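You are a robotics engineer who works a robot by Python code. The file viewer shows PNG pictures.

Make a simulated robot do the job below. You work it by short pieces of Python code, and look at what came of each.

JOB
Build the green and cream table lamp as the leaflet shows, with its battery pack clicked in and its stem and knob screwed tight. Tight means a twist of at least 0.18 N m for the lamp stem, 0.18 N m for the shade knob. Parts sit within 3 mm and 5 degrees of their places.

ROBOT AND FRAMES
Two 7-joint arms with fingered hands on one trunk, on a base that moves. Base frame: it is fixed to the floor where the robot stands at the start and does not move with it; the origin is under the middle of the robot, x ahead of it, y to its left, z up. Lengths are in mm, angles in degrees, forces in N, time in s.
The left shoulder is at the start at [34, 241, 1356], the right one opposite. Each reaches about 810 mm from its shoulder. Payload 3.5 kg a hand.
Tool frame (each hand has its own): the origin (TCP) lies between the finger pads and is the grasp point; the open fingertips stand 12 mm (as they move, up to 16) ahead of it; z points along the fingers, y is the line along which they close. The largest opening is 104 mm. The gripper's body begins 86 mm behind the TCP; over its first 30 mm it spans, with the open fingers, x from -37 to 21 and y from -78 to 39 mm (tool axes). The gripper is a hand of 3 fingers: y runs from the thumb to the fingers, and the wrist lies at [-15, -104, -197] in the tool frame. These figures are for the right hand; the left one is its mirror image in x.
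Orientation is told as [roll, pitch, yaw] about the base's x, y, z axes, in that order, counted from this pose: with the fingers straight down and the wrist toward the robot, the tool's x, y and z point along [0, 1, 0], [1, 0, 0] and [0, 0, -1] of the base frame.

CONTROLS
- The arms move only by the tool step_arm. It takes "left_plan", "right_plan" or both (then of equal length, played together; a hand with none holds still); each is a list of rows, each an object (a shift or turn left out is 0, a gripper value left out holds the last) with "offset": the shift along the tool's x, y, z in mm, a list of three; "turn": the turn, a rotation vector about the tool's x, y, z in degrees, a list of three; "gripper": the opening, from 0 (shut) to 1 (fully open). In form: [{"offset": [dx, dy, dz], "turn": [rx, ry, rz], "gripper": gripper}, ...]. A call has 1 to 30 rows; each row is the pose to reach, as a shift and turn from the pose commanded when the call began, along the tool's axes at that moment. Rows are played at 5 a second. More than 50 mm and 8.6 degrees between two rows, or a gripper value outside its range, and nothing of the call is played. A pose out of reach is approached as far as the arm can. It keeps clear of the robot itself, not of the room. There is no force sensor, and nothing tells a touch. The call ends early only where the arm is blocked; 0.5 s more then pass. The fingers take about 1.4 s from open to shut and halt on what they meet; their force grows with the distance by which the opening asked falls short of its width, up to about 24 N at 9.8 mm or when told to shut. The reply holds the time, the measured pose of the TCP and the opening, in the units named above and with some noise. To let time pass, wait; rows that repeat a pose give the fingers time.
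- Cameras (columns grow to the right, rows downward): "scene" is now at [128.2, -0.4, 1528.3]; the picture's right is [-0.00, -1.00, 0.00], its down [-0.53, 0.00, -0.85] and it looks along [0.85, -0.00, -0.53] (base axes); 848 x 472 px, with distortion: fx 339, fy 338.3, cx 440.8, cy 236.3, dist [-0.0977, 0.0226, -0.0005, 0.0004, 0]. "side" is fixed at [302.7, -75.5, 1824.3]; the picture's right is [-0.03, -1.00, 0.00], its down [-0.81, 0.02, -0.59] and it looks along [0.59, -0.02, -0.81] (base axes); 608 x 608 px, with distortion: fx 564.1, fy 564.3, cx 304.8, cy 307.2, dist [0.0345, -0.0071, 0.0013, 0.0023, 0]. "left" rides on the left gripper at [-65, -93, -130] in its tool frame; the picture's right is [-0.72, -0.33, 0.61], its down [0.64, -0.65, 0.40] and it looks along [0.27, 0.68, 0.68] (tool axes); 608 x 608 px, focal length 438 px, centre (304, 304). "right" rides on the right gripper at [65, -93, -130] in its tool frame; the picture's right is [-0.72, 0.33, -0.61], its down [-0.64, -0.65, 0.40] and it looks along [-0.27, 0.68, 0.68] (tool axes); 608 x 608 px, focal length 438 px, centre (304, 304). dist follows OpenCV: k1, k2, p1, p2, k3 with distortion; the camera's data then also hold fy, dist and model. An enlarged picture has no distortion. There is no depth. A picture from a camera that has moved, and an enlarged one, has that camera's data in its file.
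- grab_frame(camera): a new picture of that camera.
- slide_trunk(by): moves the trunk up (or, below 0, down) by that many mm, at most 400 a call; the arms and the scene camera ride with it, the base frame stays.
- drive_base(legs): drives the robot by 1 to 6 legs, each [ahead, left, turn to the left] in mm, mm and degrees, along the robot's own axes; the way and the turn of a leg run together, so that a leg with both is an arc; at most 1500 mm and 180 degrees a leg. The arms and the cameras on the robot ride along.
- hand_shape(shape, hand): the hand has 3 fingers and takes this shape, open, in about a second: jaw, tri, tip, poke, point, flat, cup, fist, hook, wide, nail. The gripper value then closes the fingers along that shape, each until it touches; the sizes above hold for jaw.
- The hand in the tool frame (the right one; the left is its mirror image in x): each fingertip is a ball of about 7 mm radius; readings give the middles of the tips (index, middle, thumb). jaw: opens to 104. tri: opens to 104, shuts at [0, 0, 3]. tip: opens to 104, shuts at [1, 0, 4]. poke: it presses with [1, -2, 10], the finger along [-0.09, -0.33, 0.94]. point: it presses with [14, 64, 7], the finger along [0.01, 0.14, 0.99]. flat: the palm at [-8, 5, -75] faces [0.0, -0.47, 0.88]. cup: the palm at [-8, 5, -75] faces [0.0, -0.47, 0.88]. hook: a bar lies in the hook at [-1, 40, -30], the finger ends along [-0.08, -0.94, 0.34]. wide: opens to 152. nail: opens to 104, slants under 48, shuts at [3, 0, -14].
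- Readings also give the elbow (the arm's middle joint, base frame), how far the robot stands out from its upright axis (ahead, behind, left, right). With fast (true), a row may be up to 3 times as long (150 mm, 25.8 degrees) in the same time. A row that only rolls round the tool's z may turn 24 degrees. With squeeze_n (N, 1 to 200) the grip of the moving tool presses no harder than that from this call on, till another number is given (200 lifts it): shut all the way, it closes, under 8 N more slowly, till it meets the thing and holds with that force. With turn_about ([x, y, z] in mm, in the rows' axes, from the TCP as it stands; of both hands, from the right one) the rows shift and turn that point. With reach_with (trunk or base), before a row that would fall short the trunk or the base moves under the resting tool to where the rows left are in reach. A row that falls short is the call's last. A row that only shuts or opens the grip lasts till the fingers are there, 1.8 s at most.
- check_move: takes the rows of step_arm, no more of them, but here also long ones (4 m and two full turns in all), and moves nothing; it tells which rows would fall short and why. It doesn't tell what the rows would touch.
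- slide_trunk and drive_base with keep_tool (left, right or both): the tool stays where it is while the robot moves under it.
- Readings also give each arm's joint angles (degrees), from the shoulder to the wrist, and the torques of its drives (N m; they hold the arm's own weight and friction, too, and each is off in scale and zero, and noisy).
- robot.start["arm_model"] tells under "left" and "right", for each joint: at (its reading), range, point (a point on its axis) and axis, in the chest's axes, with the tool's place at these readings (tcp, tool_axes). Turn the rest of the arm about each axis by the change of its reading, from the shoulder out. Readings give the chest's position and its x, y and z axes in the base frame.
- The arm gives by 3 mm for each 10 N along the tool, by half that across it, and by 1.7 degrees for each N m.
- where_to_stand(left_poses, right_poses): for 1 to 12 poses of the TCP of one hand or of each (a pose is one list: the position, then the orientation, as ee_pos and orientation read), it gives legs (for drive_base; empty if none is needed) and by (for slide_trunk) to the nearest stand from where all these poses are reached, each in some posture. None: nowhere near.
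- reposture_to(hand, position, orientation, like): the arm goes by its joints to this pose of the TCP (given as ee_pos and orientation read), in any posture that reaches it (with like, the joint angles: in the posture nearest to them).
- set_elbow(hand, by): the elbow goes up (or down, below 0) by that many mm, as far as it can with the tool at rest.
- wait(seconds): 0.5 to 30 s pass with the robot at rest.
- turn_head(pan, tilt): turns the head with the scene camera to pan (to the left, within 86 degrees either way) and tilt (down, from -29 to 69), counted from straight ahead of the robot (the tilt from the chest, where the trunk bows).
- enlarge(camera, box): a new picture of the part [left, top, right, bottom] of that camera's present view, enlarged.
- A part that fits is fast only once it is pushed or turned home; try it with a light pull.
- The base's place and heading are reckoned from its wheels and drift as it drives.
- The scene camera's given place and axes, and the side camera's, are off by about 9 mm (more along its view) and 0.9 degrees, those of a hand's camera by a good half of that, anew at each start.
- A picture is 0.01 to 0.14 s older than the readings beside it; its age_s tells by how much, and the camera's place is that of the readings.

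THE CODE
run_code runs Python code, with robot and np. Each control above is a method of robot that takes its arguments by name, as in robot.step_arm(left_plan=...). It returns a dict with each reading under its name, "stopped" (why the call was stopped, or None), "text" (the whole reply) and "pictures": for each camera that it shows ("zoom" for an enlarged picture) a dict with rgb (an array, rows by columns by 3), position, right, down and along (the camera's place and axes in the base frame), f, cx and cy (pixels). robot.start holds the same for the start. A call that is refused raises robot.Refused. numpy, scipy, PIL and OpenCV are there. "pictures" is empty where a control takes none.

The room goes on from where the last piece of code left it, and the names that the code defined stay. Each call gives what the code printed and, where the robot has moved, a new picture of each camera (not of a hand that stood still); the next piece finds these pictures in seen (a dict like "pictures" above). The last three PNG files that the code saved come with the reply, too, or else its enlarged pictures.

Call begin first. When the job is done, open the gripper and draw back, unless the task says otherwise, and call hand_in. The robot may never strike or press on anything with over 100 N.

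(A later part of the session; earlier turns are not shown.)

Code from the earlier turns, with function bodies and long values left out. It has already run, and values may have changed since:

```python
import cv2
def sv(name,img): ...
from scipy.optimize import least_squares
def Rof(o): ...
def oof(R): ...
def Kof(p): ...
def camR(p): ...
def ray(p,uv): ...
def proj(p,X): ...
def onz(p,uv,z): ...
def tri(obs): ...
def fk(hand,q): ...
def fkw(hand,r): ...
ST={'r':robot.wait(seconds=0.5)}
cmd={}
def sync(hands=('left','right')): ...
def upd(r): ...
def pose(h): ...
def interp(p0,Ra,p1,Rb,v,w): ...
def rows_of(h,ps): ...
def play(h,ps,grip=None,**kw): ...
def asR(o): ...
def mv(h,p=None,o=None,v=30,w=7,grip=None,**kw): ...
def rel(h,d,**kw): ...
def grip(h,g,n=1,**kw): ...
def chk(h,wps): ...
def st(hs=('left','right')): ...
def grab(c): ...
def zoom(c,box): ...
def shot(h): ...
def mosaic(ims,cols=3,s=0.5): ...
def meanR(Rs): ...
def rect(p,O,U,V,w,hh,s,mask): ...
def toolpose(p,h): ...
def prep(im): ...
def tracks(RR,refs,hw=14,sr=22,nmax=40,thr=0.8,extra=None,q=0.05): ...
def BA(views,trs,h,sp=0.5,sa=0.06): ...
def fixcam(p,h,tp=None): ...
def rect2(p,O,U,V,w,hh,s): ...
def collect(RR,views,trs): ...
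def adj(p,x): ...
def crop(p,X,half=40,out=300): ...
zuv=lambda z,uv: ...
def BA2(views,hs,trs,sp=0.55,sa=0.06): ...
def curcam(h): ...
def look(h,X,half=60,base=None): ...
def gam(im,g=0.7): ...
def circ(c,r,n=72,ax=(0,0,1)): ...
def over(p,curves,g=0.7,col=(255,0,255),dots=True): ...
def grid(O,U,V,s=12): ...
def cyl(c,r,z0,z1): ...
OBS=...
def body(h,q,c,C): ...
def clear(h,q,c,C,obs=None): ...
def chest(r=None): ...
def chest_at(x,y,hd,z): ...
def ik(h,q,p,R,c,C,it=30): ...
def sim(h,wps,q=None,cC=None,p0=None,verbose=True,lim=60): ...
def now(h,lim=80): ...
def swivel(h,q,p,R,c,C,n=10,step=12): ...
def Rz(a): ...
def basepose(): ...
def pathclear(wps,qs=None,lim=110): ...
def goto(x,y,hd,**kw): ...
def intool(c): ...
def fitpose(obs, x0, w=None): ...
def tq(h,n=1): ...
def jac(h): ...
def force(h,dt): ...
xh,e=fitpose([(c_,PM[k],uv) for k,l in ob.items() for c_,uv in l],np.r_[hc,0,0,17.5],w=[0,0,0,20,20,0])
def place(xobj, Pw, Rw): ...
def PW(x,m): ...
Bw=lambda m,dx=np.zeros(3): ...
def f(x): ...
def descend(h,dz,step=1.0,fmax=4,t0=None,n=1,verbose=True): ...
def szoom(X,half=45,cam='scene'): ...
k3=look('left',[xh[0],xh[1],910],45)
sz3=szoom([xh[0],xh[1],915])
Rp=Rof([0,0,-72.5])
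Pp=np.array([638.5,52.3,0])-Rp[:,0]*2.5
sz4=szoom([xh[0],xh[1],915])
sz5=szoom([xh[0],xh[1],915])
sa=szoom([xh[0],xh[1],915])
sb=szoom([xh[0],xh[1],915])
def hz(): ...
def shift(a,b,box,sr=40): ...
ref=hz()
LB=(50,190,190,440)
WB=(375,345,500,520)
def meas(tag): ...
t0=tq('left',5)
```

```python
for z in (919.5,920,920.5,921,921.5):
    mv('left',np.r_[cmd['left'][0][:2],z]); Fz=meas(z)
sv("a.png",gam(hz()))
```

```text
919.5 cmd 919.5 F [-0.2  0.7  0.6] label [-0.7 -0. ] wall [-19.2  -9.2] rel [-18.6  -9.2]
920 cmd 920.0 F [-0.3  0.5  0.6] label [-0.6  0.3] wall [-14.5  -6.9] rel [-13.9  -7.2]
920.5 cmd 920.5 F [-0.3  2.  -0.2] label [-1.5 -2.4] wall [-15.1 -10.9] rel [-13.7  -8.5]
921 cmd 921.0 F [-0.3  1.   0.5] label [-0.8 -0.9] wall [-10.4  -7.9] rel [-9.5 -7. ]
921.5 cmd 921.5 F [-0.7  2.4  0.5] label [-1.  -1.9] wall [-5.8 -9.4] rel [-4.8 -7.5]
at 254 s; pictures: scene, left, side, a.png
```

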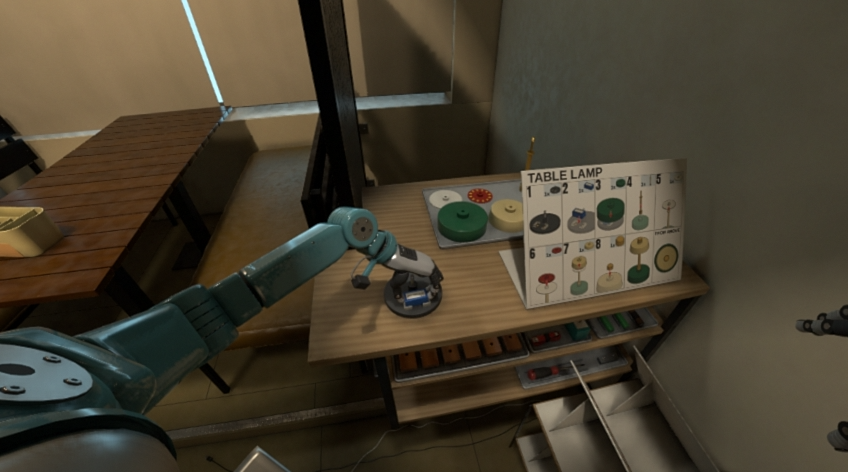

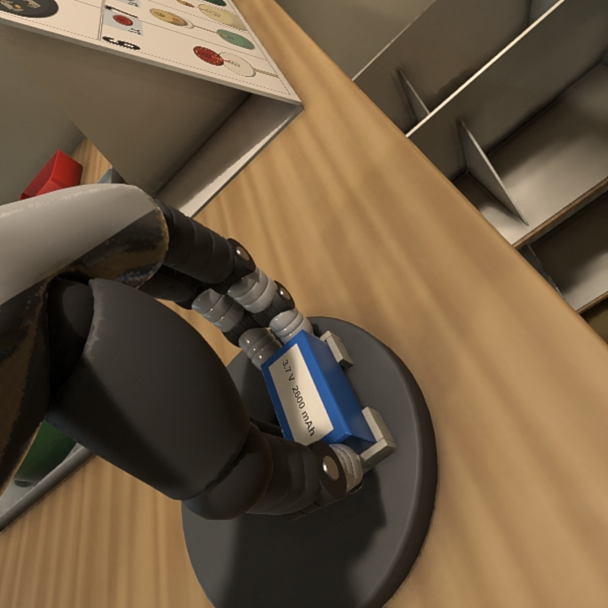

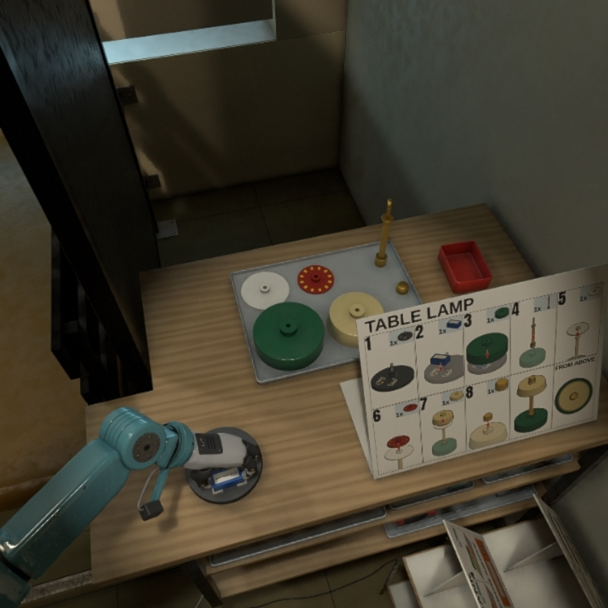

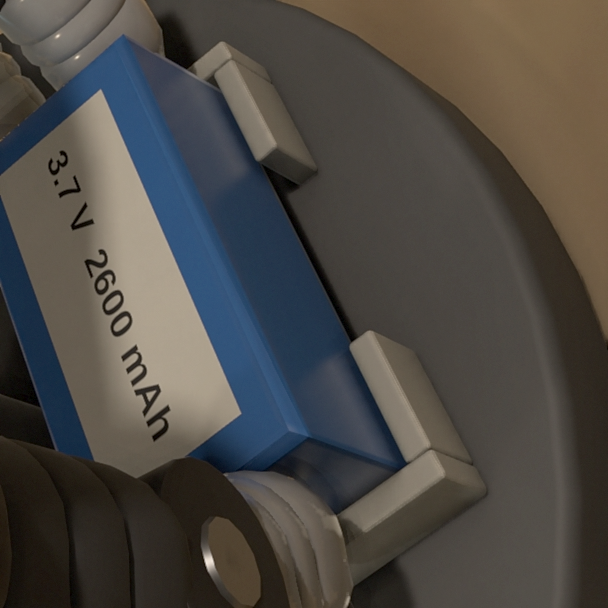

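```python
def relfit(hand,hb,hh,scn,sb_,sh):
    def f(x):
        X=np.r_[x[:3],0,0,x[3]]; c=adj(scn,x[4:10]); B=lambda m:PW(X,np.array([m[0],-m[1],-m[2]])+x[10:13]+np.array([m[1],m[0],0])*np.radians(x[13]))
        e=[proj(hand,PW(X,m))-uv for m,uv in hh]+[proj(c,PW(X,m))-uv for m,uv in sh]+[proj(c,B(m))-uv for m,uv in sb_]+[proj(hand,B(m))-uv for m,uv in hb]
        return np.r_[np.concatenate(e),x[4:7]/9,x[7:10]/0.9,(x[2]-904.5)/1.0,(x[3]-17.6)/0.5]
    s=least_squares(f,np.r_[638.5,52.5,904.5,17.5,np.zeros(6),0,0,11,0]); print(np.round(s.x[10:],2).tolist(),s.x[:4],np.abs(s.fun).max())
LC=[(8.1,-20.15,0),(8.1,20.15,0),(-8.1,20.15,0),(-8.1,-20.15,0)]
relfit(k3,list(zip(LC[1:],[(186,225),(263,162),(384,390)])),[((-13.2,-25.6,0),(311,140)),((-13.2,25.6,0),(474,419))],sz3,list(zip(LC,[(285,285),(455,250),(472,303),(297,339)])),[((-13.2,25.6,0),(285,394)),((-13.2,-25.6,0),(503,349))])
def pair(ims,box,s=3): return np.hstack([cv2.resize(gam(i['rgb'] if isinstance(i,dict) else i)[box[1]:box[3],box[0]:box[2]],None,fx=s,fy=s,interpolation=cv2.INTER_CUBIC) for i in ims])
sv("a.png",np.vstack([pair([sz3,sz4],(240,230,530,435),2),pair([sz5,sa],(240,230,530,435),2)]))
```

```text
[-0.55, 0.71, 12.87, -0.18] [638.7  52.6 904.2  17.6] 1.0549826644397278
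at 254 s; pictures: a.png
```

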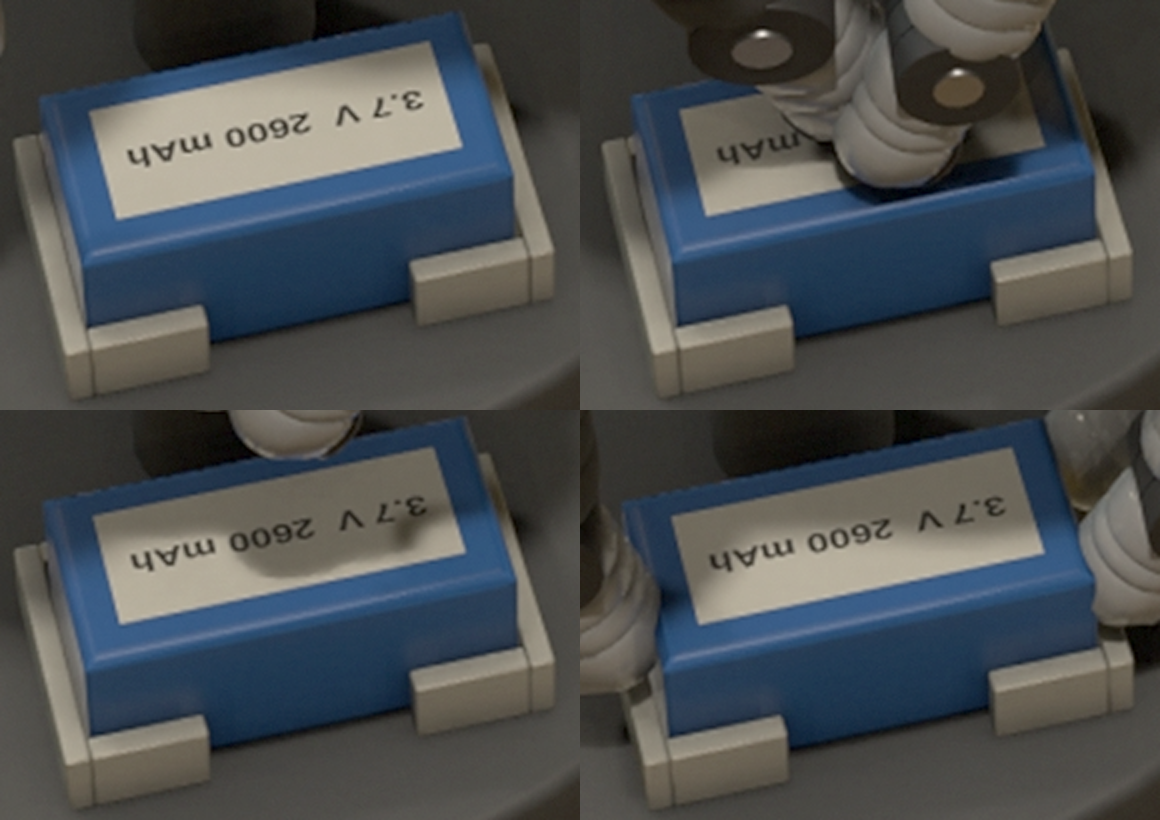

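```python
mv('left',np.r_[cmd['left'][0][:2],917.5],v=2); grip('left',0.62); rel('left',[0,0,28],v=12); grip('left',0.0,squeeze_n=20)
mv('left',[Pp[0],Pp[1],932],Rp,v=8); t0=tq('left',4)
def hz2(): return zoom('left',[280,330,440,490])['rgb']
mv('left',[Pp[0],Pp[1],929.5],Rp); ref=hz2(); sv("a.png",gam(ref))
LB=(150,330,330,470); WB=(335,270,470,480)
seq=[ref]; 
for z in (928,926,924,922,920,918,916,914):
    mv('left',[Pp[0],Pp[1],z],Rp); Fz=force('left',tq('left',2)-t0); seq.append(hz2()); print(z,Fz)
rel('left',[0,0,15.5],v=5); seq.append(hz2())
sv("b.png",mosaic([gam(i) for i in seq],5,0.4))
```

```text
928 [-0.1  0.3 -1.8]
926 [-0.6  0.3 -6. ]
924 [ 0.7  0.5 -9. ]
922 [  1.6   0.1 -12.6]
920 [  2.3   0.3 -15.9]
918 [  4.1  -2.1 -20. ]
916 [  2.9  -2.1 -24.9]
914 [  3.6  -2.7 -28.7]
at 271 s; pictures: scene, left, side, a.png, b.png
```

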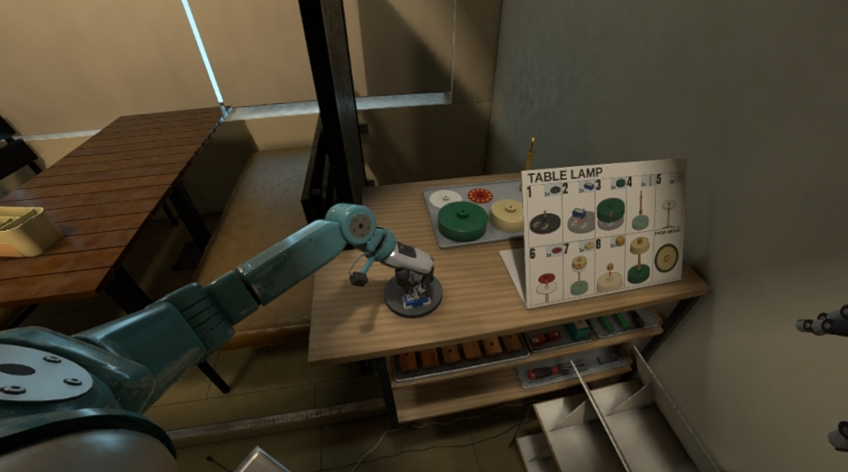

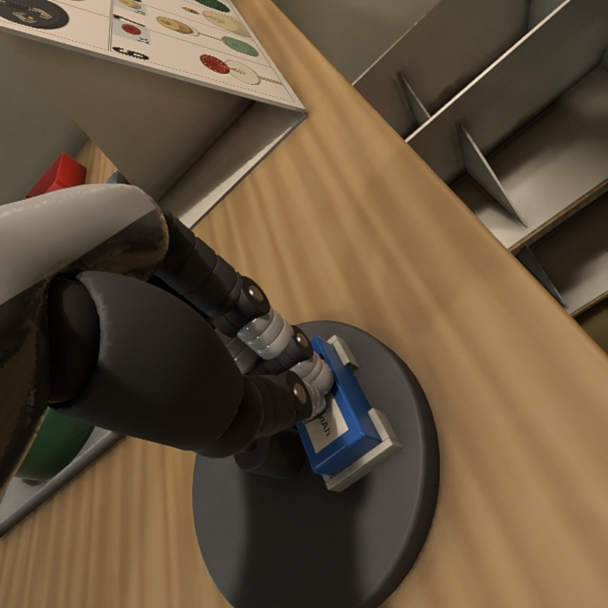

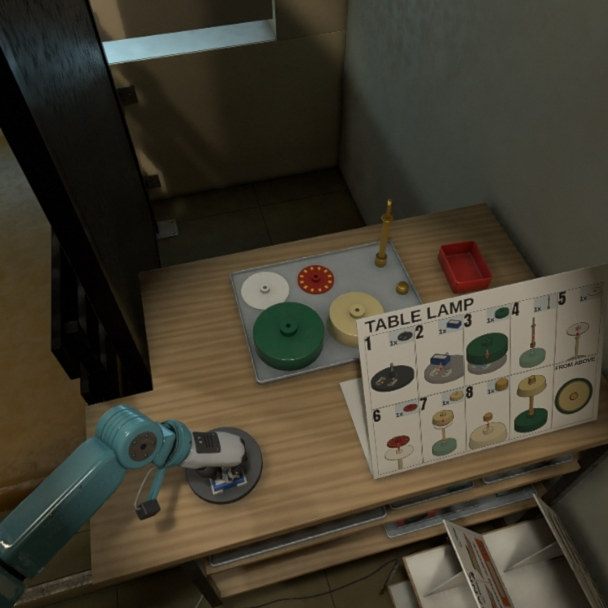

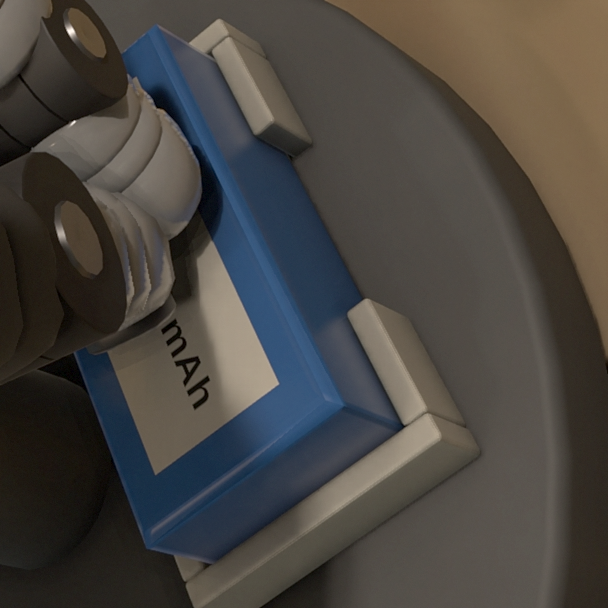

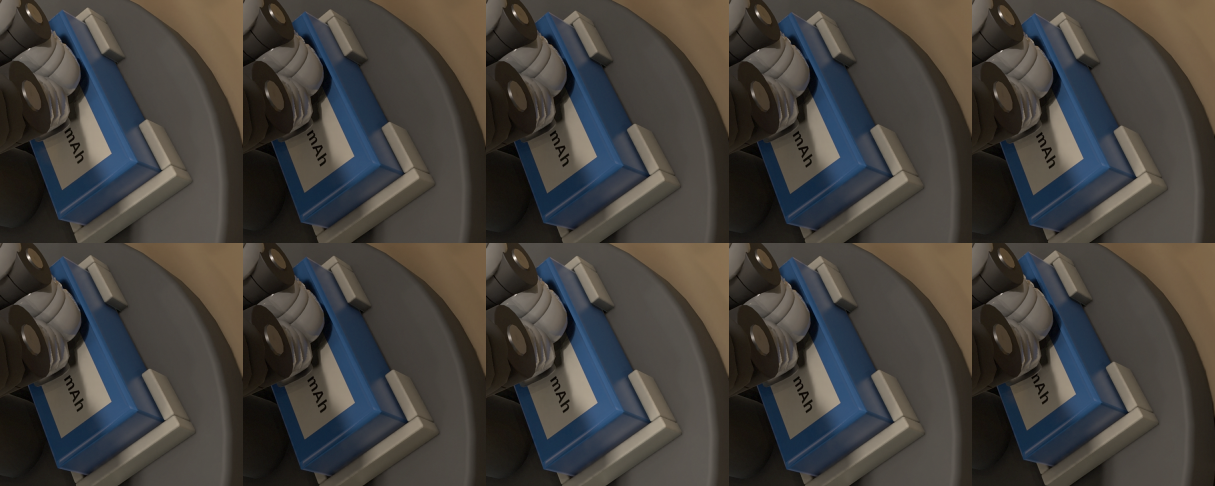

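```python
for i,im in enumerate(seq):
    a=shift(seq[0],im,(170,360,295,470)); b=shift(seq[0],im,(410,395,490,480)); print(i,a,b,a-b)
rel('left',[0,0,18],v=10); grip('left',0.62)
mv('left',[636.4,50.2,925],Rof([0,0,-72.5]),v=10); mv('left',[636.4,50.2,917.5],None,v=5); mv('left',[636.4,50.2,918])
t0=tq('left',5)
LB=(50,190,190,440); WB=(375,345,500,520)
ref0=hz()
grip('left',0.0,squeeze_n=8); ref=hz()
print('on gripping',shift(ref0,ref,LB)-shift(ref0,ref,(360,325,470,500)))
WB=(360,325,470,500)
Fz=meas('gripped')
for z in (918.4,918.8,919.2,919.6,920):
    mv('left',np.r_[cmd['left'][0][:2],z]); Fz=meas(z)
    if Fz[2]>1.5: break
sv("a.png",gam(hz()))
```

```text
0 [0. 0.] [-0. -0.] [0. 0.]
1 [-0.7  6.5] [-0.4  7.2] [-0.3 -0.7]
2 [-1.6  7.9] [ 5.9 12.2] [-7.6 -4.3]
3 [-1.3  9. ] [ 6.5 14.1] [-7.8 -5.2]
4 [-0.6 12.4] [ 7.6 17.6] [-8.2 -5.2]
5 [-0.9 12.5] [ 7.9 18. ] [-8.8 -5.5]
6 [ 0.3 15.2] [ 9.2 20.8] [-8.8 -5.6]
7 [-0.4 14.8] [ 8.6 20.9] [-9.  -6.1]
8 [-0.4 15. ] [ 8.7 21.3] [-9.1 -6.3]
9 [-18.   -6.3] [-13.9  -2.8] [-4.2 -3.5]
on gripping [-0.4 -0.3]
gripped cmd 918.0 F [0.  2.3 0.7] label [ 1.5 -0.8] wall [ 1.5 -0.8] rel [0.1 0. ]
918.4 cmd 918.4 F [0.1 2.5 0.8] label [ 1.4 -0.8] wall [ 1.5 -1. ] rel [ 0.  -0.2]
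918.8 cmd 918.8 F [-0.5  3.   1.9] label [ 2. -2.] wall [ 1.6 -2.2] rel [-0.4 -0.2]
at 284 s; pictures: scene, left, side, a.png
```

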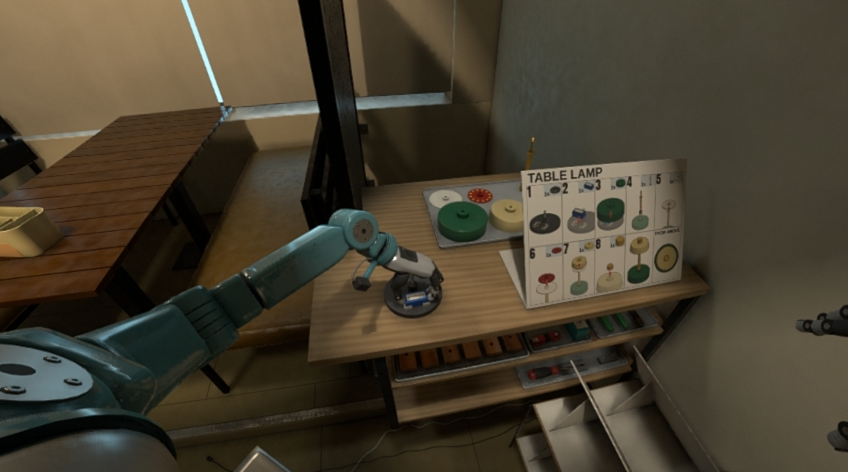

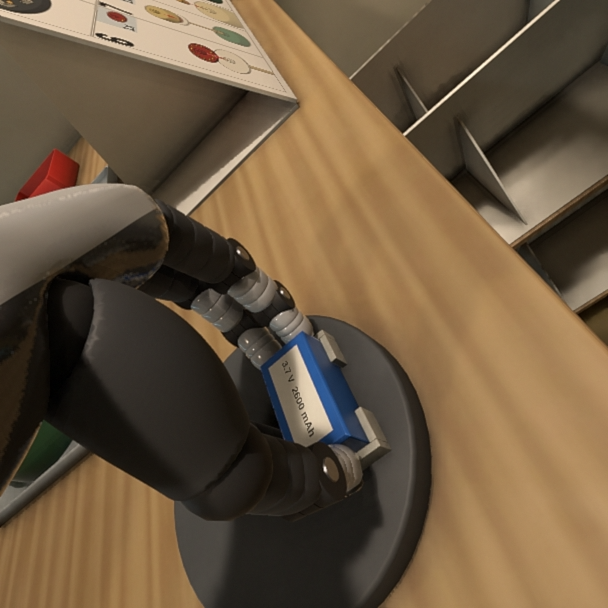

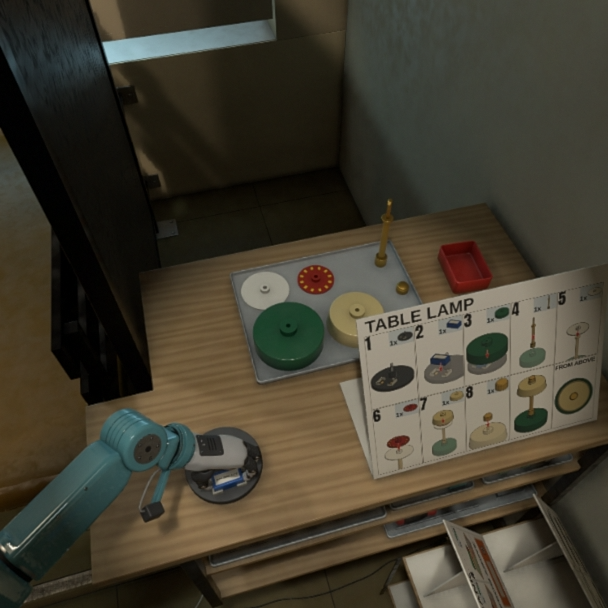

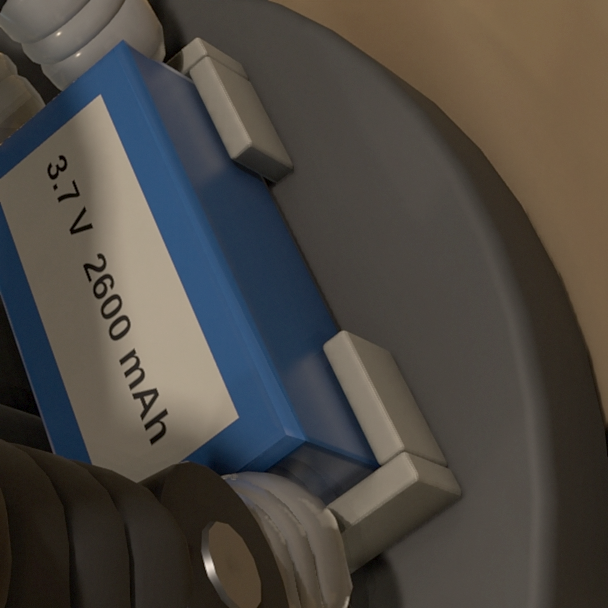

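```python
mv('left',np.r_[cmd['left'][0][:2],917.8]); grip('left',0.62); im=hz(); print('after release',shift(ref,im,WB)-shift(ref,im,LB))
rel('left',[0,0,30],v=10); sz6=szoom([xh[0],xh[1],915]); print(shift(sz5['rgb'],sz6['rgb'],(300,270,450,325)),shift(sz5['rgb'],sz6['rgb'],(265,380,350,430)))
rel('left',[0,0,50],v=20)
for shp in ('tri','tip','jaw'):
    upd(robot.hand_shape(shape=shp,hand='left'))
    for g in (0.5,0.3,0.15):
        grip('left',g); print(shp,g,ST['r']['left_opening'],ST['r']['left_fingertips'])
grip('left',0.6); sv("a.png",gam(sz6['rgb']))
```

```text
after release [-1.6 -1.6]
[ 40.  -38.9] [-1.2  0.2]
tri 0.5 50.5 [[-9.2, 32.6, 3.0], [8.5, 31.6, 3.2], [0.0, -32.6, 2.9]]
tri 0.3 31.5 [[-9.0, 23.0, 3.9], [9.1, 22.5, 3.2], [0.1, -22.9, 2.8]]
tri 0.15 16.3 [[-8.3, 14.4, 3.5], [8.8, 15.7, 4.7], [-0.6, -14.6, 3.4]]
tip 0.5 50.5 [[0.5, 30.9, 4.0], [9.2, -4.0, -46.9], [0.4, -34.4, 2.2]]
tip 0.3 32.6 [[-0.7, 21.6, 2.6], [9.4, -4.2, -48.2], [0.0, -22.2, 3.0]]
tip 0.15 16.1 [[-1.4, 12.8, 3.8], [8.6, -2.9, -47.9], [-0.8, -14.7, 2.6]]
jaw 0.5 51.1 [[-5.9, 33.1, 4.1], [11.0, 32.4, 4.4], [0.1, -32.9, 3.3]]
jaw 0.3 31.7 [[-5.6, 22.4, 4.1], [11.3, 21.1, 4.4], [-0.4, -23.9, 3.1]]
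jaw 0.15 16.1 [[-6.3, 14.8, 3.6], [8.8, 14.8, 3.6], [-1.0, -15.7, 2.9]]
at 305 s; pictures: scene, left, side, a.png
```

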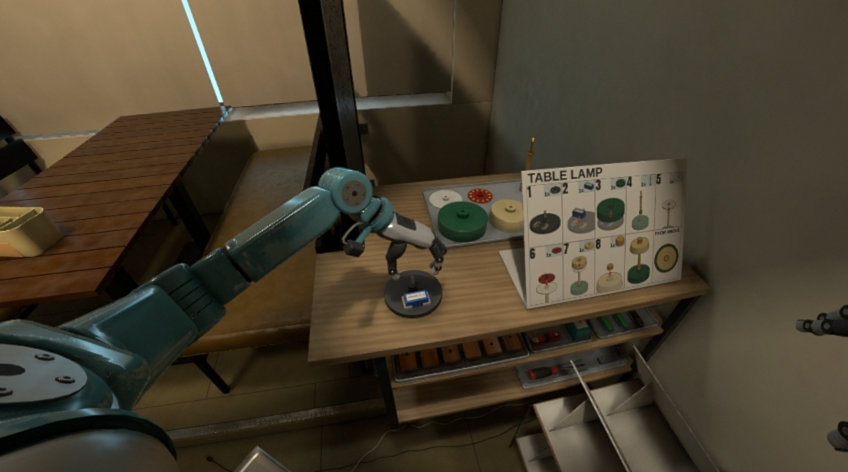

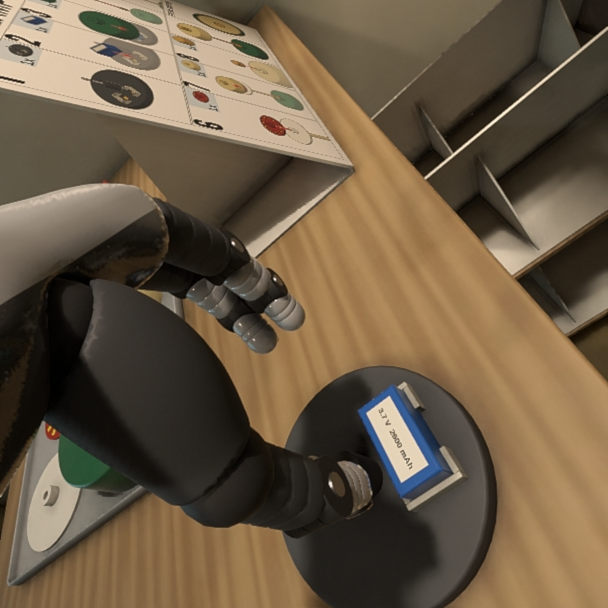

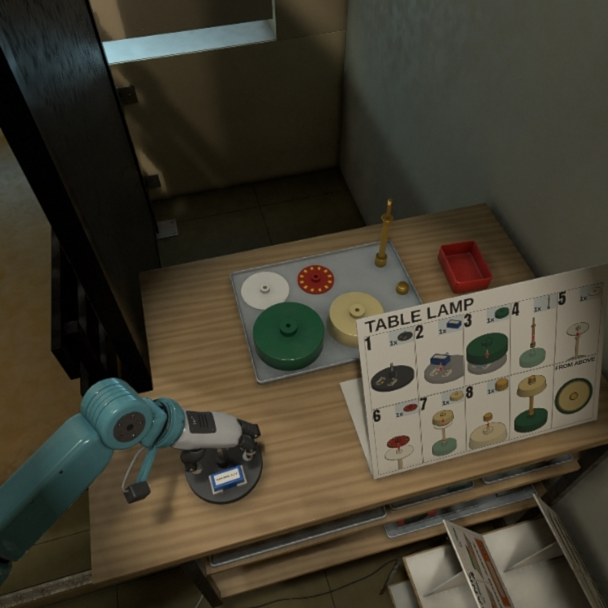

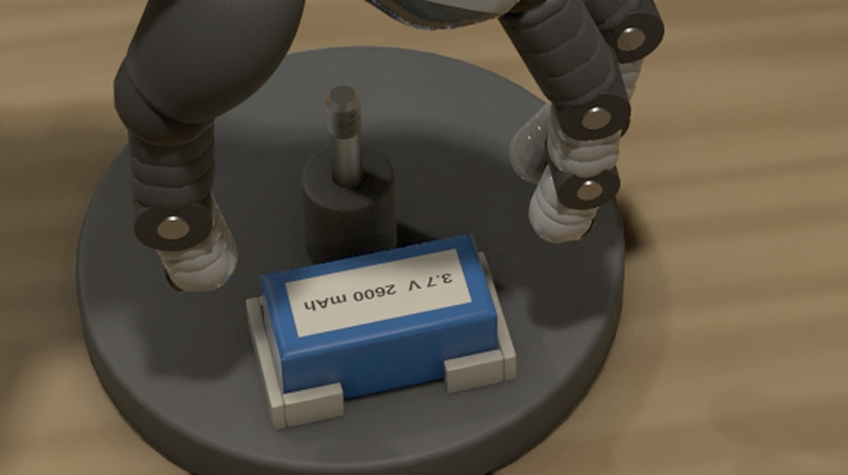

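```python
grip('left',0.0,squeeze_n=20); mv('left',[Pp[0],Pp[1],945],Rp,v=20); mv('left',[Pp[0],Pp[1],931],Rp,v=7); mv('left',[Pp[0],Pp[1],922],Rp,v=2); mv('left',[Pp[0],Pp[1],945],Rp,v=6)
mv('left',[660,60,1030],[0,0,-50],v=25)
upd(robot.hand_shape(shape='tri',hand='left')); grip('left',0.6)
OBS['lamp']=np.vstack([cyl((671,62),12,884,948),cyl((671,62),70,884,930)])
cM,CM=chest_at(150,-10,-35,1330)
sim('left',[([760,30,1030],[0,0,-45]),([890,-30,1010],[0,0,-45]),([912,-52,938],[0,0,-45]),([912,-52,1010],[0,0,-45]),([671,62,1010],[0,0,-45]),([671,62,935],[0,0,-45])],cC=(cM,CM),lim=100)
pathclear([(150,-10,-25),(150,-10,-35)])
```

```text
[760, 30, 1030] q [18, 58, -12, 107, 54, -67, 12] elb [524.0, 329.0, 1175.0] e 0.0 {'leaf': (71, 'fing'), 'post': (93, 'wr')}
[890, -30, 1010] q [50, 38, -25, 61, 52, -63, -12] elb [585.0, 194.0, 1182.0] e 0.0 {'post': (67, 'fore')}
[912, -52, 938] q [59, 27, -26, 29, 54, -49, -29] elb [591.0, 126.0, 1195.0] e 0.2 {'post': (75, 'fore'), 'table': (96, 'fing'), 'shade': (62, 'fing'), 'green': (36, 'fing')}
[912, -52, 1010] q [58, 32, -27, 46, 51, -60, -18] elb [597.0, 155.0, 1201.0] e 0.1 {'post': (86, 'fore'), 'shade': (83, 'fing'), 'green': (60, 'fing')}
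[671, 62, 1010] q [-14, 67, 3, 127, 48, -58, 27] elb [478.0, 395.0, 1211.0] e 0.1 {'post': (76, 'fore')}
[671, 62, 935] q [-12, 59, -7, 118, 39, -51, 23] elb [460.0, 381.0, 1171.0] e 0.0 {'table': (93, 'fing'), 'lamp': (29, 'fing')}
[150. -10. -25.] {'l:post': (72, 'wr')} L tcp [ 753.6   58.1 1029.8]
[150. -10. -35.] {'l:leaf': (52, 'fing'), 'l:post': (72, 'wr')} L tcp [ 756.2  -47.7 1029.8]
at 316 s; pictures: scene, left, side
```

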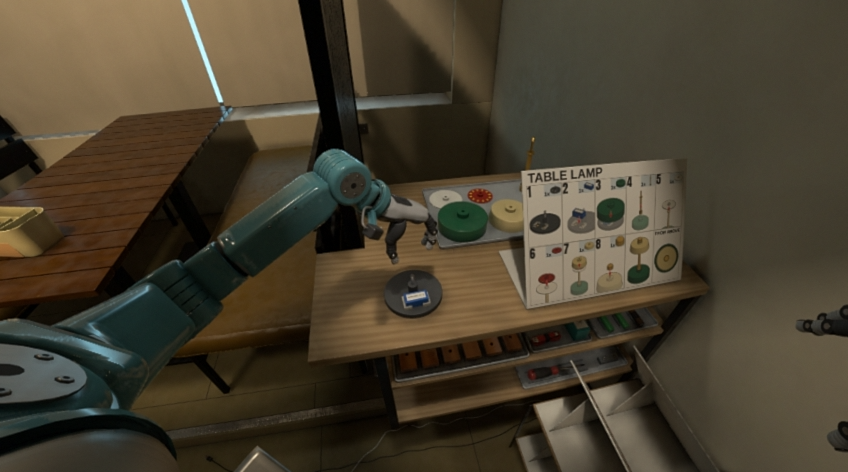

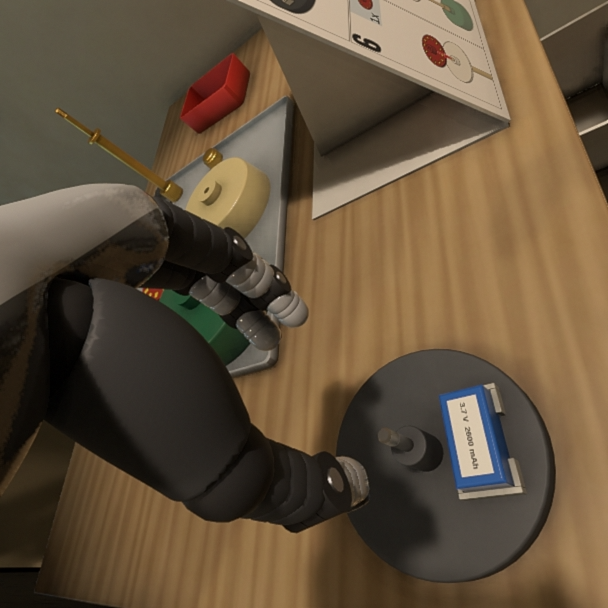

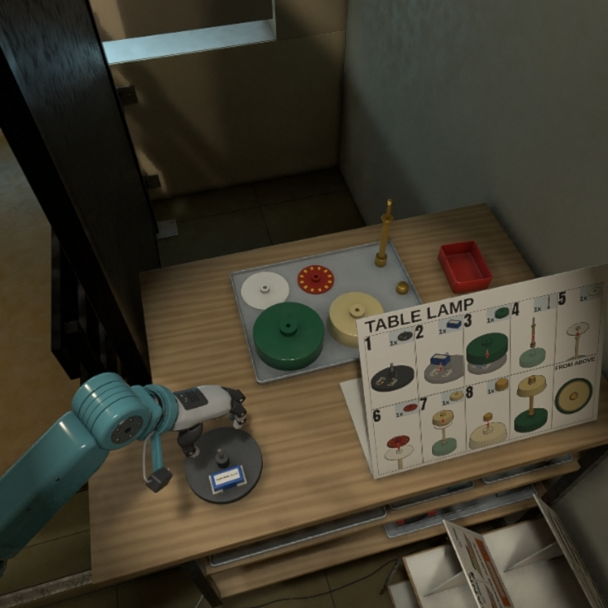

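```python
mv('left',[670,50,1030],[0,0,-40])
goto(160,-15,-37,keep_tool='left'); st()
V=[]
for P,o in [([670,45,1000],[0,0,-35]),([650,110,985],[0,0,-10]),([690,60,1000],[0,0,-65])]:
    sim('left',[(P,o)],lim=70)
```

```text
left [ 670.2   53.  1028.6] [ -0.1   0.4 -39.8] open 63.2 q [-17.   66.1   8.8 132.4  44.8 -65.2  35.4] elb [ 492.3  388.1 1205.1] err [0. 0. 0.]
right [ 356.1 -478.9 1164.6] [  0.3 -17.8 -27.8] open 103.6 q [ 23.7  53.3 -10.9 141.3  38.8 -83.1  38.7] elb [ -19.9 -475.  1169.7] err [0. 0. 0.]
base [162.2, -13.0, -36.6] chest [174.9, -25.4, 1331.1] out [505.0, 240.0, 595.0, 555.0] t 321.5
[670, 45, 1000] q [-13, 62, 0, 131, 35, -67, 41] elb [484.0, 375.0, 1184.0] e 0.0 {}
[650, 110, 985] q [-28, 51, 12, 138, 19, -78, 57] elb [419.0, 389.0, 1156.0] e 0.0 {}
[690, 60, 1000] q [-19, 75, 5, 117, 72, -44, -4] elb [508.0, 391.0, 1250.0] e 0.1 {}
at 322 s; pictures: scene, right, left, side
```

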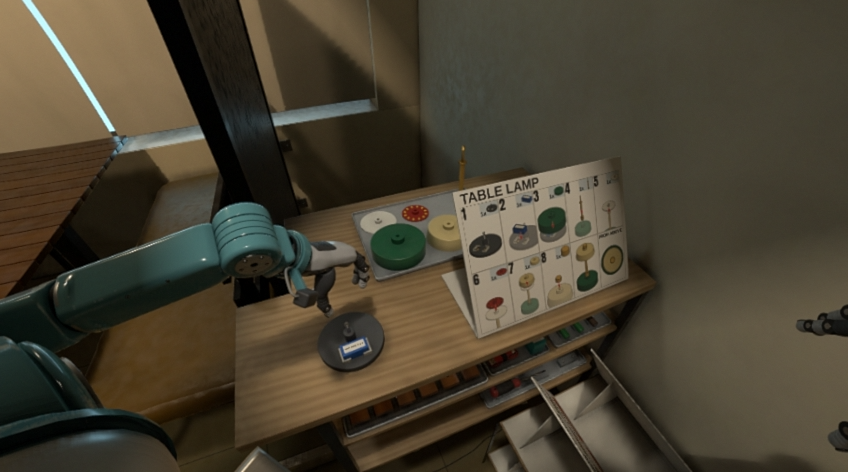

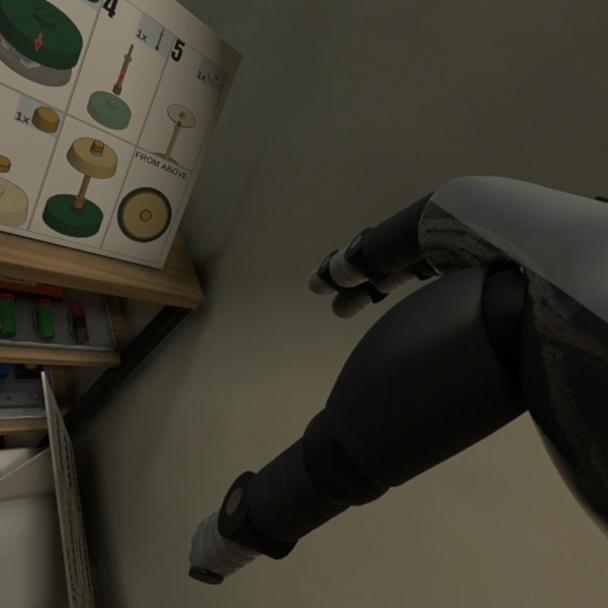

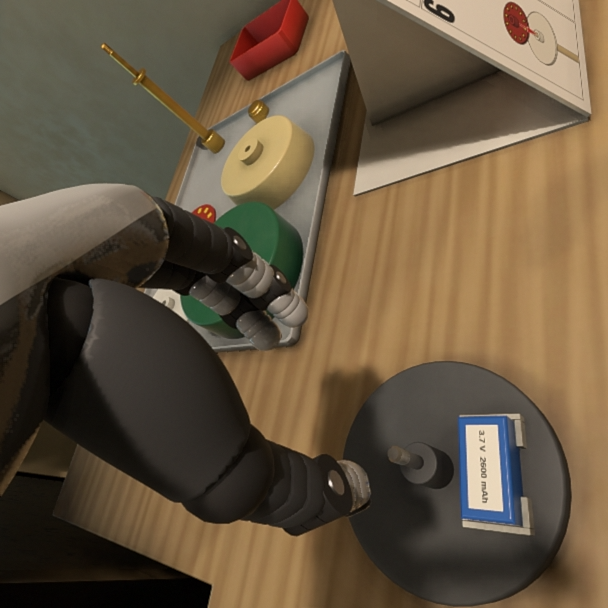

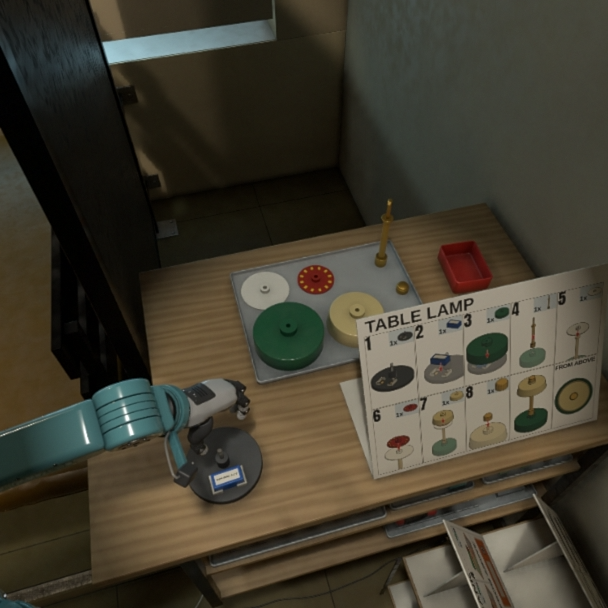

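```python
def view(h,P,o,X,half=35,v=25):
    mv(h,P,o,v=v); robot.wait(seconds=0.5); return look(h,X,half)
V=[view('left',P,o,[671,62,935],30) for P,o in [([668,62,985],[0,0,-35]),([660,110,985],[0,0,-10]),([680,70,990],[0,0,-65])]]
sv("a.png",np.hstack([gam(v['rgb']) for v in V]))
mv('left',[760,20,1020],[0,0,-35]); print(now('left'))
G=[view('left',P,o,[912,-52,940],35) for P,o in [([860,0,1000],[0,0,-25]),([905,-40,985],[0,0,-45])]]
sv("b.png",np.hstack([gam(v['rgb']) for v in G])); print(now('left')); st(('left',))
```

```text
{}
{'post': (73, 'fore')}
left [906.2 -41.7 985.6] [ -0.2   0.  -44.9] open 63.4 q [ 50.4  38.5 -28.   54.7  54.5 -57.7 -13.8] elb [ 598.7  178.7 1185.1] err [ 1.2 -1.7  0.6]
base [162.3, -13.0, -36.6] chest [174.4, -25.1, 1330.9] out [685.0, 240.0, 507.0, 555.0] t 331.6
at 332 s; pictures: scene, left, side, a.png, b.png
```

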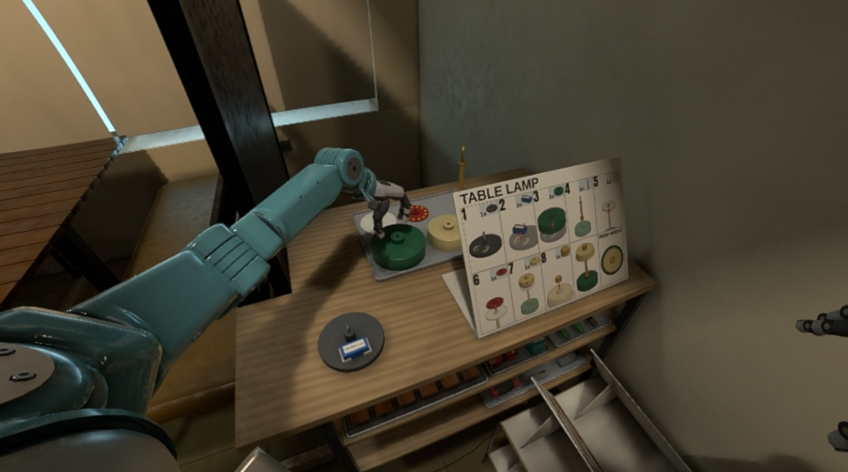

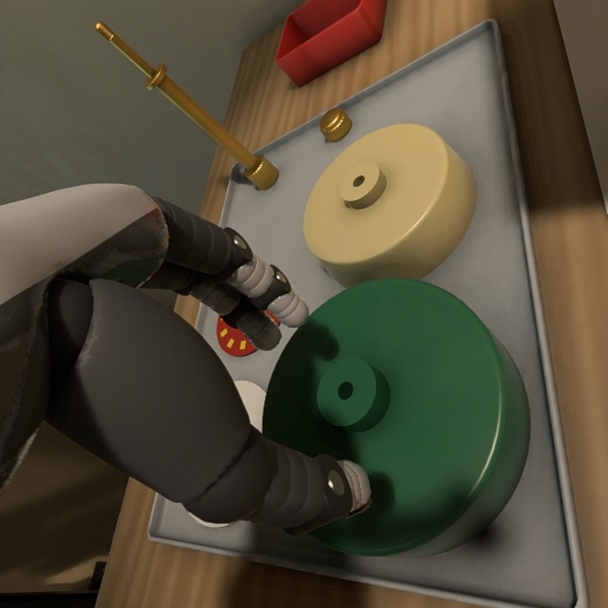

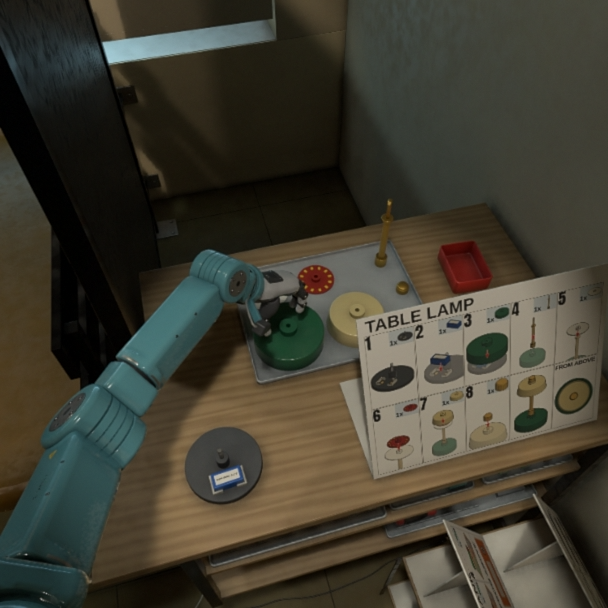

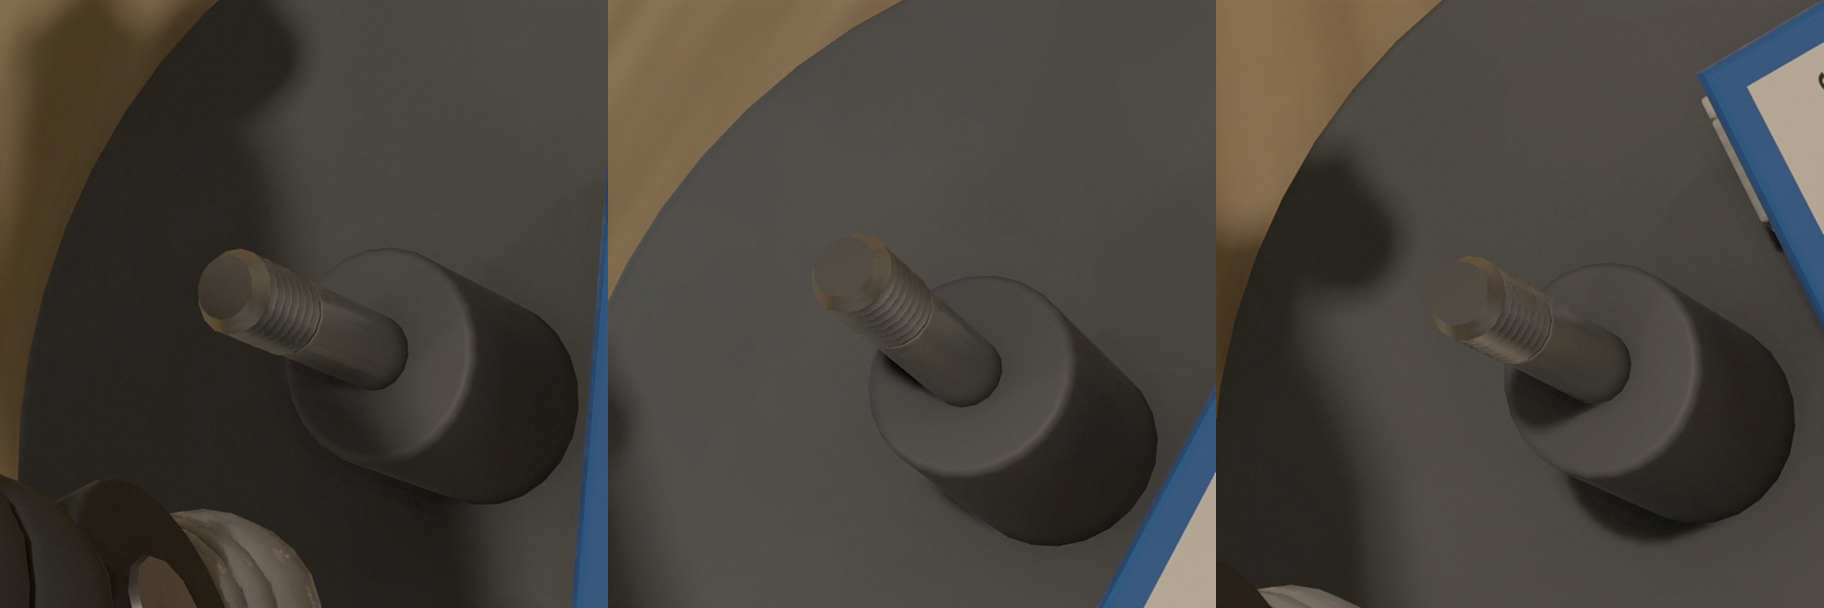

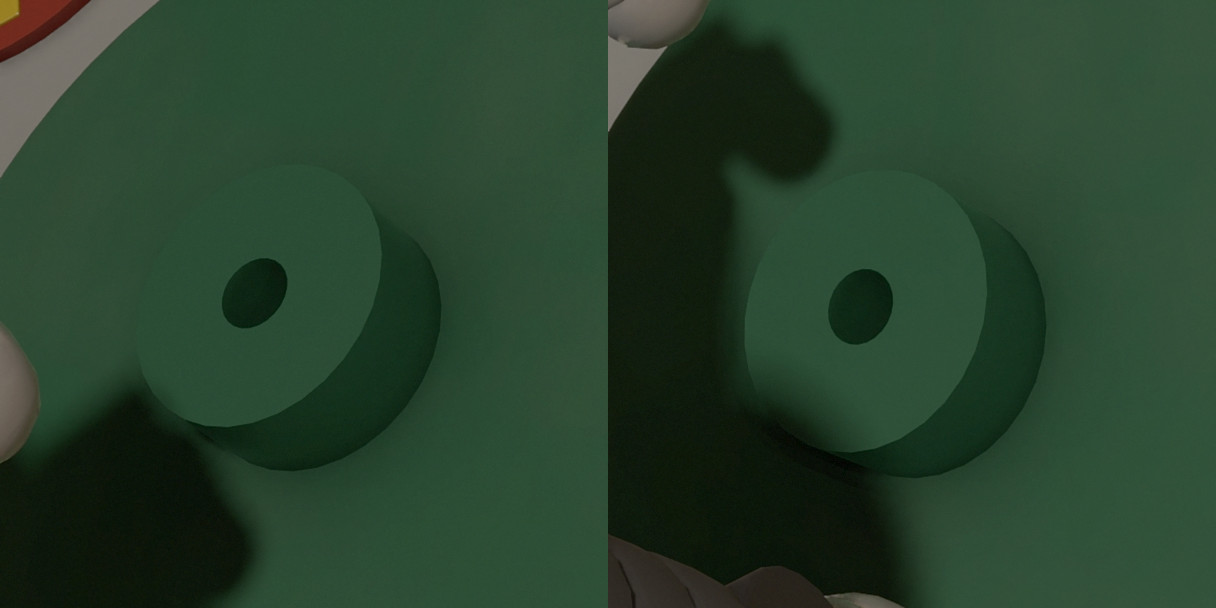

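```python
from scipy.ndimage import map_coordinates,gaussian_filter
def edges(c,C,r,ax=(0,0,1),w=8,n=90,arc=None,sig=1.2,minq=1.0):
    P=circ(C,r,n,ax); uv=proj(c,P); t=np.roll(uv,-1,0)-np.roll(uv,1,0); nn=np.c_[t[:,1],-t[:,0]]; nn/=np.linalg.norm(nn,axis=1,keepdims=True)
    key=('g',sig)
    if key not in c: c[key]=[gaussian_filter(gam(c['rgb'],0.6)[...,k].astype(float),sig) for k in range(3)]
    s=np.arange(-w,w+.01,0.5); S=uv[:,None,:]+s[None,:,None]*nn[:,None,:]-0.5
    pr=np.stack([map_coordinates(g,[S[...,1],S[...,0]],order=1,mode='nearest') for g in c[key]],-1)
    g=np.linalg.norm(np.gradient(pr,0.5,axis=1),axis=2); k=g.argmax(1); q=g.max(1)
    H,W=c['rgb'].shape[:2]
    ok=(k>0)&(k<len(s)-1)&(q>minq)&(uv[:,0]>w)&(uv[:,1]>w)&(uv[:,0]<W-w)&(uv[:,1]<H-w)
    if arc:
        d=(np.array(c['position'])-C); d=d-np.array(ax)*(d@np.array(ax)); d/=np.linalg.norm(d); cs=((P-C)@d)/r
        ok&=(cs>0.1) if arc=='near' else (cs<-0.1)
    return (uv+s[k][:,None]*nn)[ok]
def cres(c,C,r,ax,pts):
    if len(pts)==0: return np.zeros(0)
    uv=proj(c,circ(C,r,180,ax)); d=np.linalg.norm(pts[:,None]-uv[None],axis=2); k=d.argmin(1)
    t=uv[(k+1)%180]-uv[k-1]; t/=np.linalg.norm(t,axis=1,keepdims=True); e=pts-uv[k]; return e[:,0]*t[:,1]-e[:,1]*t[:,0]
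def fitc(cams,model,x0,ws=(10,5,3),prior=None,verbose=True):
    # model(x)-> list of (centre,r,axis,arc)
    x=np.array(x0,float)
    for w in ws:
        E=[[edges(c,C,r,ax,w=w,arc=arc) for C,r,ax,arc in model(x)] for c in cams]
        def f(y):
            M=model(y); e=np.concatenate([cres(c,C,r,ax,p) for c,Ec in zip(cams,E) for (C,r,ax,arc),p in zip(M,Ec)])
            return e if prior is None else np.r_[e,prior(y)]
        s=least_squares(f,x,loss='cauchy',f_scale=max(1,w/4)); x=s.x
    if verbose: print('fit',np.round(x,2).tolist(),'n',[[len(p) for p in Ec] for Ec in E],'med',round(float(np.median(np.abs(s.fun))),2))
    return x
def ovm(c,M,n=48): return over(c,[circ(C,r,n,ax) for C,r,ax,arc in M])
Z=(0,0,1)
stud,e=tri(list(zip(V,[(227,287),(845-608,272),(1461-1216,295)]))); print(stud,e)
for v,uv in zip(V,[(227,287),(845-608,272),(1461-1216,295)]): print(onz(v,uv,947.5))
g0,e=tri([(G[0],(254.5,293)),(G[1],(860.5-608,306.5))]); print(g0,e)
mG=lambda x:[(x[:3],x[3],Z,None),(x[:3],x[4],Z,None),(x[:3]-[0,0,x[5]],x[4],Z,'near')]
xg=fitc(G,mG,np.r_[g0,4.5,17,13],ws=(14,8,5))
sv("a.png",np.hstack([ovm(g,mG(xg)) for g in G]))
```

```text
[671.5  63.7 947. ] [0.4 0.1 0.3]
[671.6  63.6 947.5]
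[670.9  63.7 947.5]
[670.9  64.1 947.5]
[918.4 -50.6 941.6] [0.1 0.1]
fit [918.54, -50.59, 941.37, 4.46, 16.68, 13.71] n [[90, 78, 42], [90, 83, 42]] med 0.5
at 332 s; pictures: a.png
```

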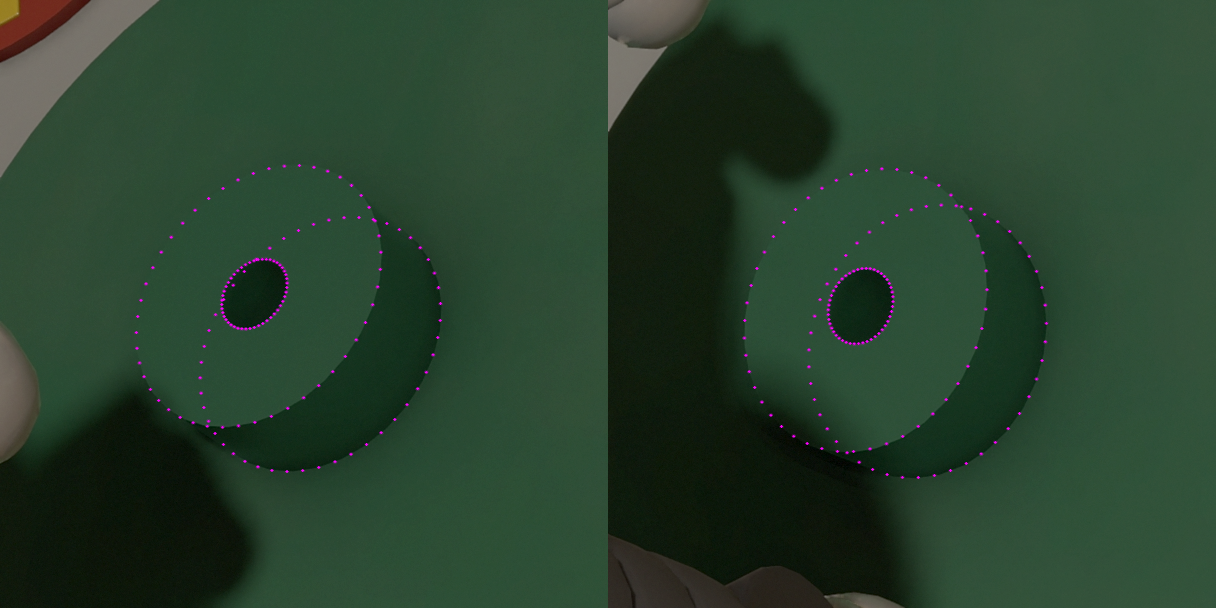

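```python
grip('left',0.52)
G.append(view('left',[919,-51,955],[0,0,-35],[918,-51,938],30))
xg=fitc(G,mG,xg,ws=(14,8,5)); 
xg1=fitc(G[2:],lambda x:mG(np.r_[x,4.55,17,14]),xg[:3],ws=(14,8,5)); xg2=fitc(G,lambda x:mG(np.r_[x,4.55,17,14]),xg[:3],ws=(14,8,5))
sv("a.png",ovm(G[2],mG(xg))); print(now('left'),ST['r']['left_fingertips']); st(('left',))
```

```text
fit [915.09, -49.79, 945.13, 4.31, 16.11, 13.32] n [[90, 79, 42], [90, 84, 42], [86, 90, 40]] med 1.25
fit [921.42, -49.66, 937.33] n [[86, 89, 41]] med 0.05
fit [920.15, -50.9, 939.55] n [[90, 78, 42], [90, 83, 42], [60, 47, 24]] med 1.32
{'shade': (78, 'fing'), 'green': (52, 'fing')} [[-8.1, 34.8, 4.8], [9.0, 33.7, 4.2], [0.8, -34.5, 2.0]]
left [920.1 -49.9 955. ] [  0.2  -0.1 -35. ] open 53.5 q [ 52.1  33.4 -29.7  46.6  45.2 -51.5  -3.5] elb [ 595.8  150.9 1179.2] err [1.1 1.1 0. ]
base [162.2, -13.0, -36.6] chest [174.3, -24.8, 1330.9] out [698.0, 240.0, 484.0, 555.0] t 333.7
at 334 s; pictures: scene, left, side, a.png
```

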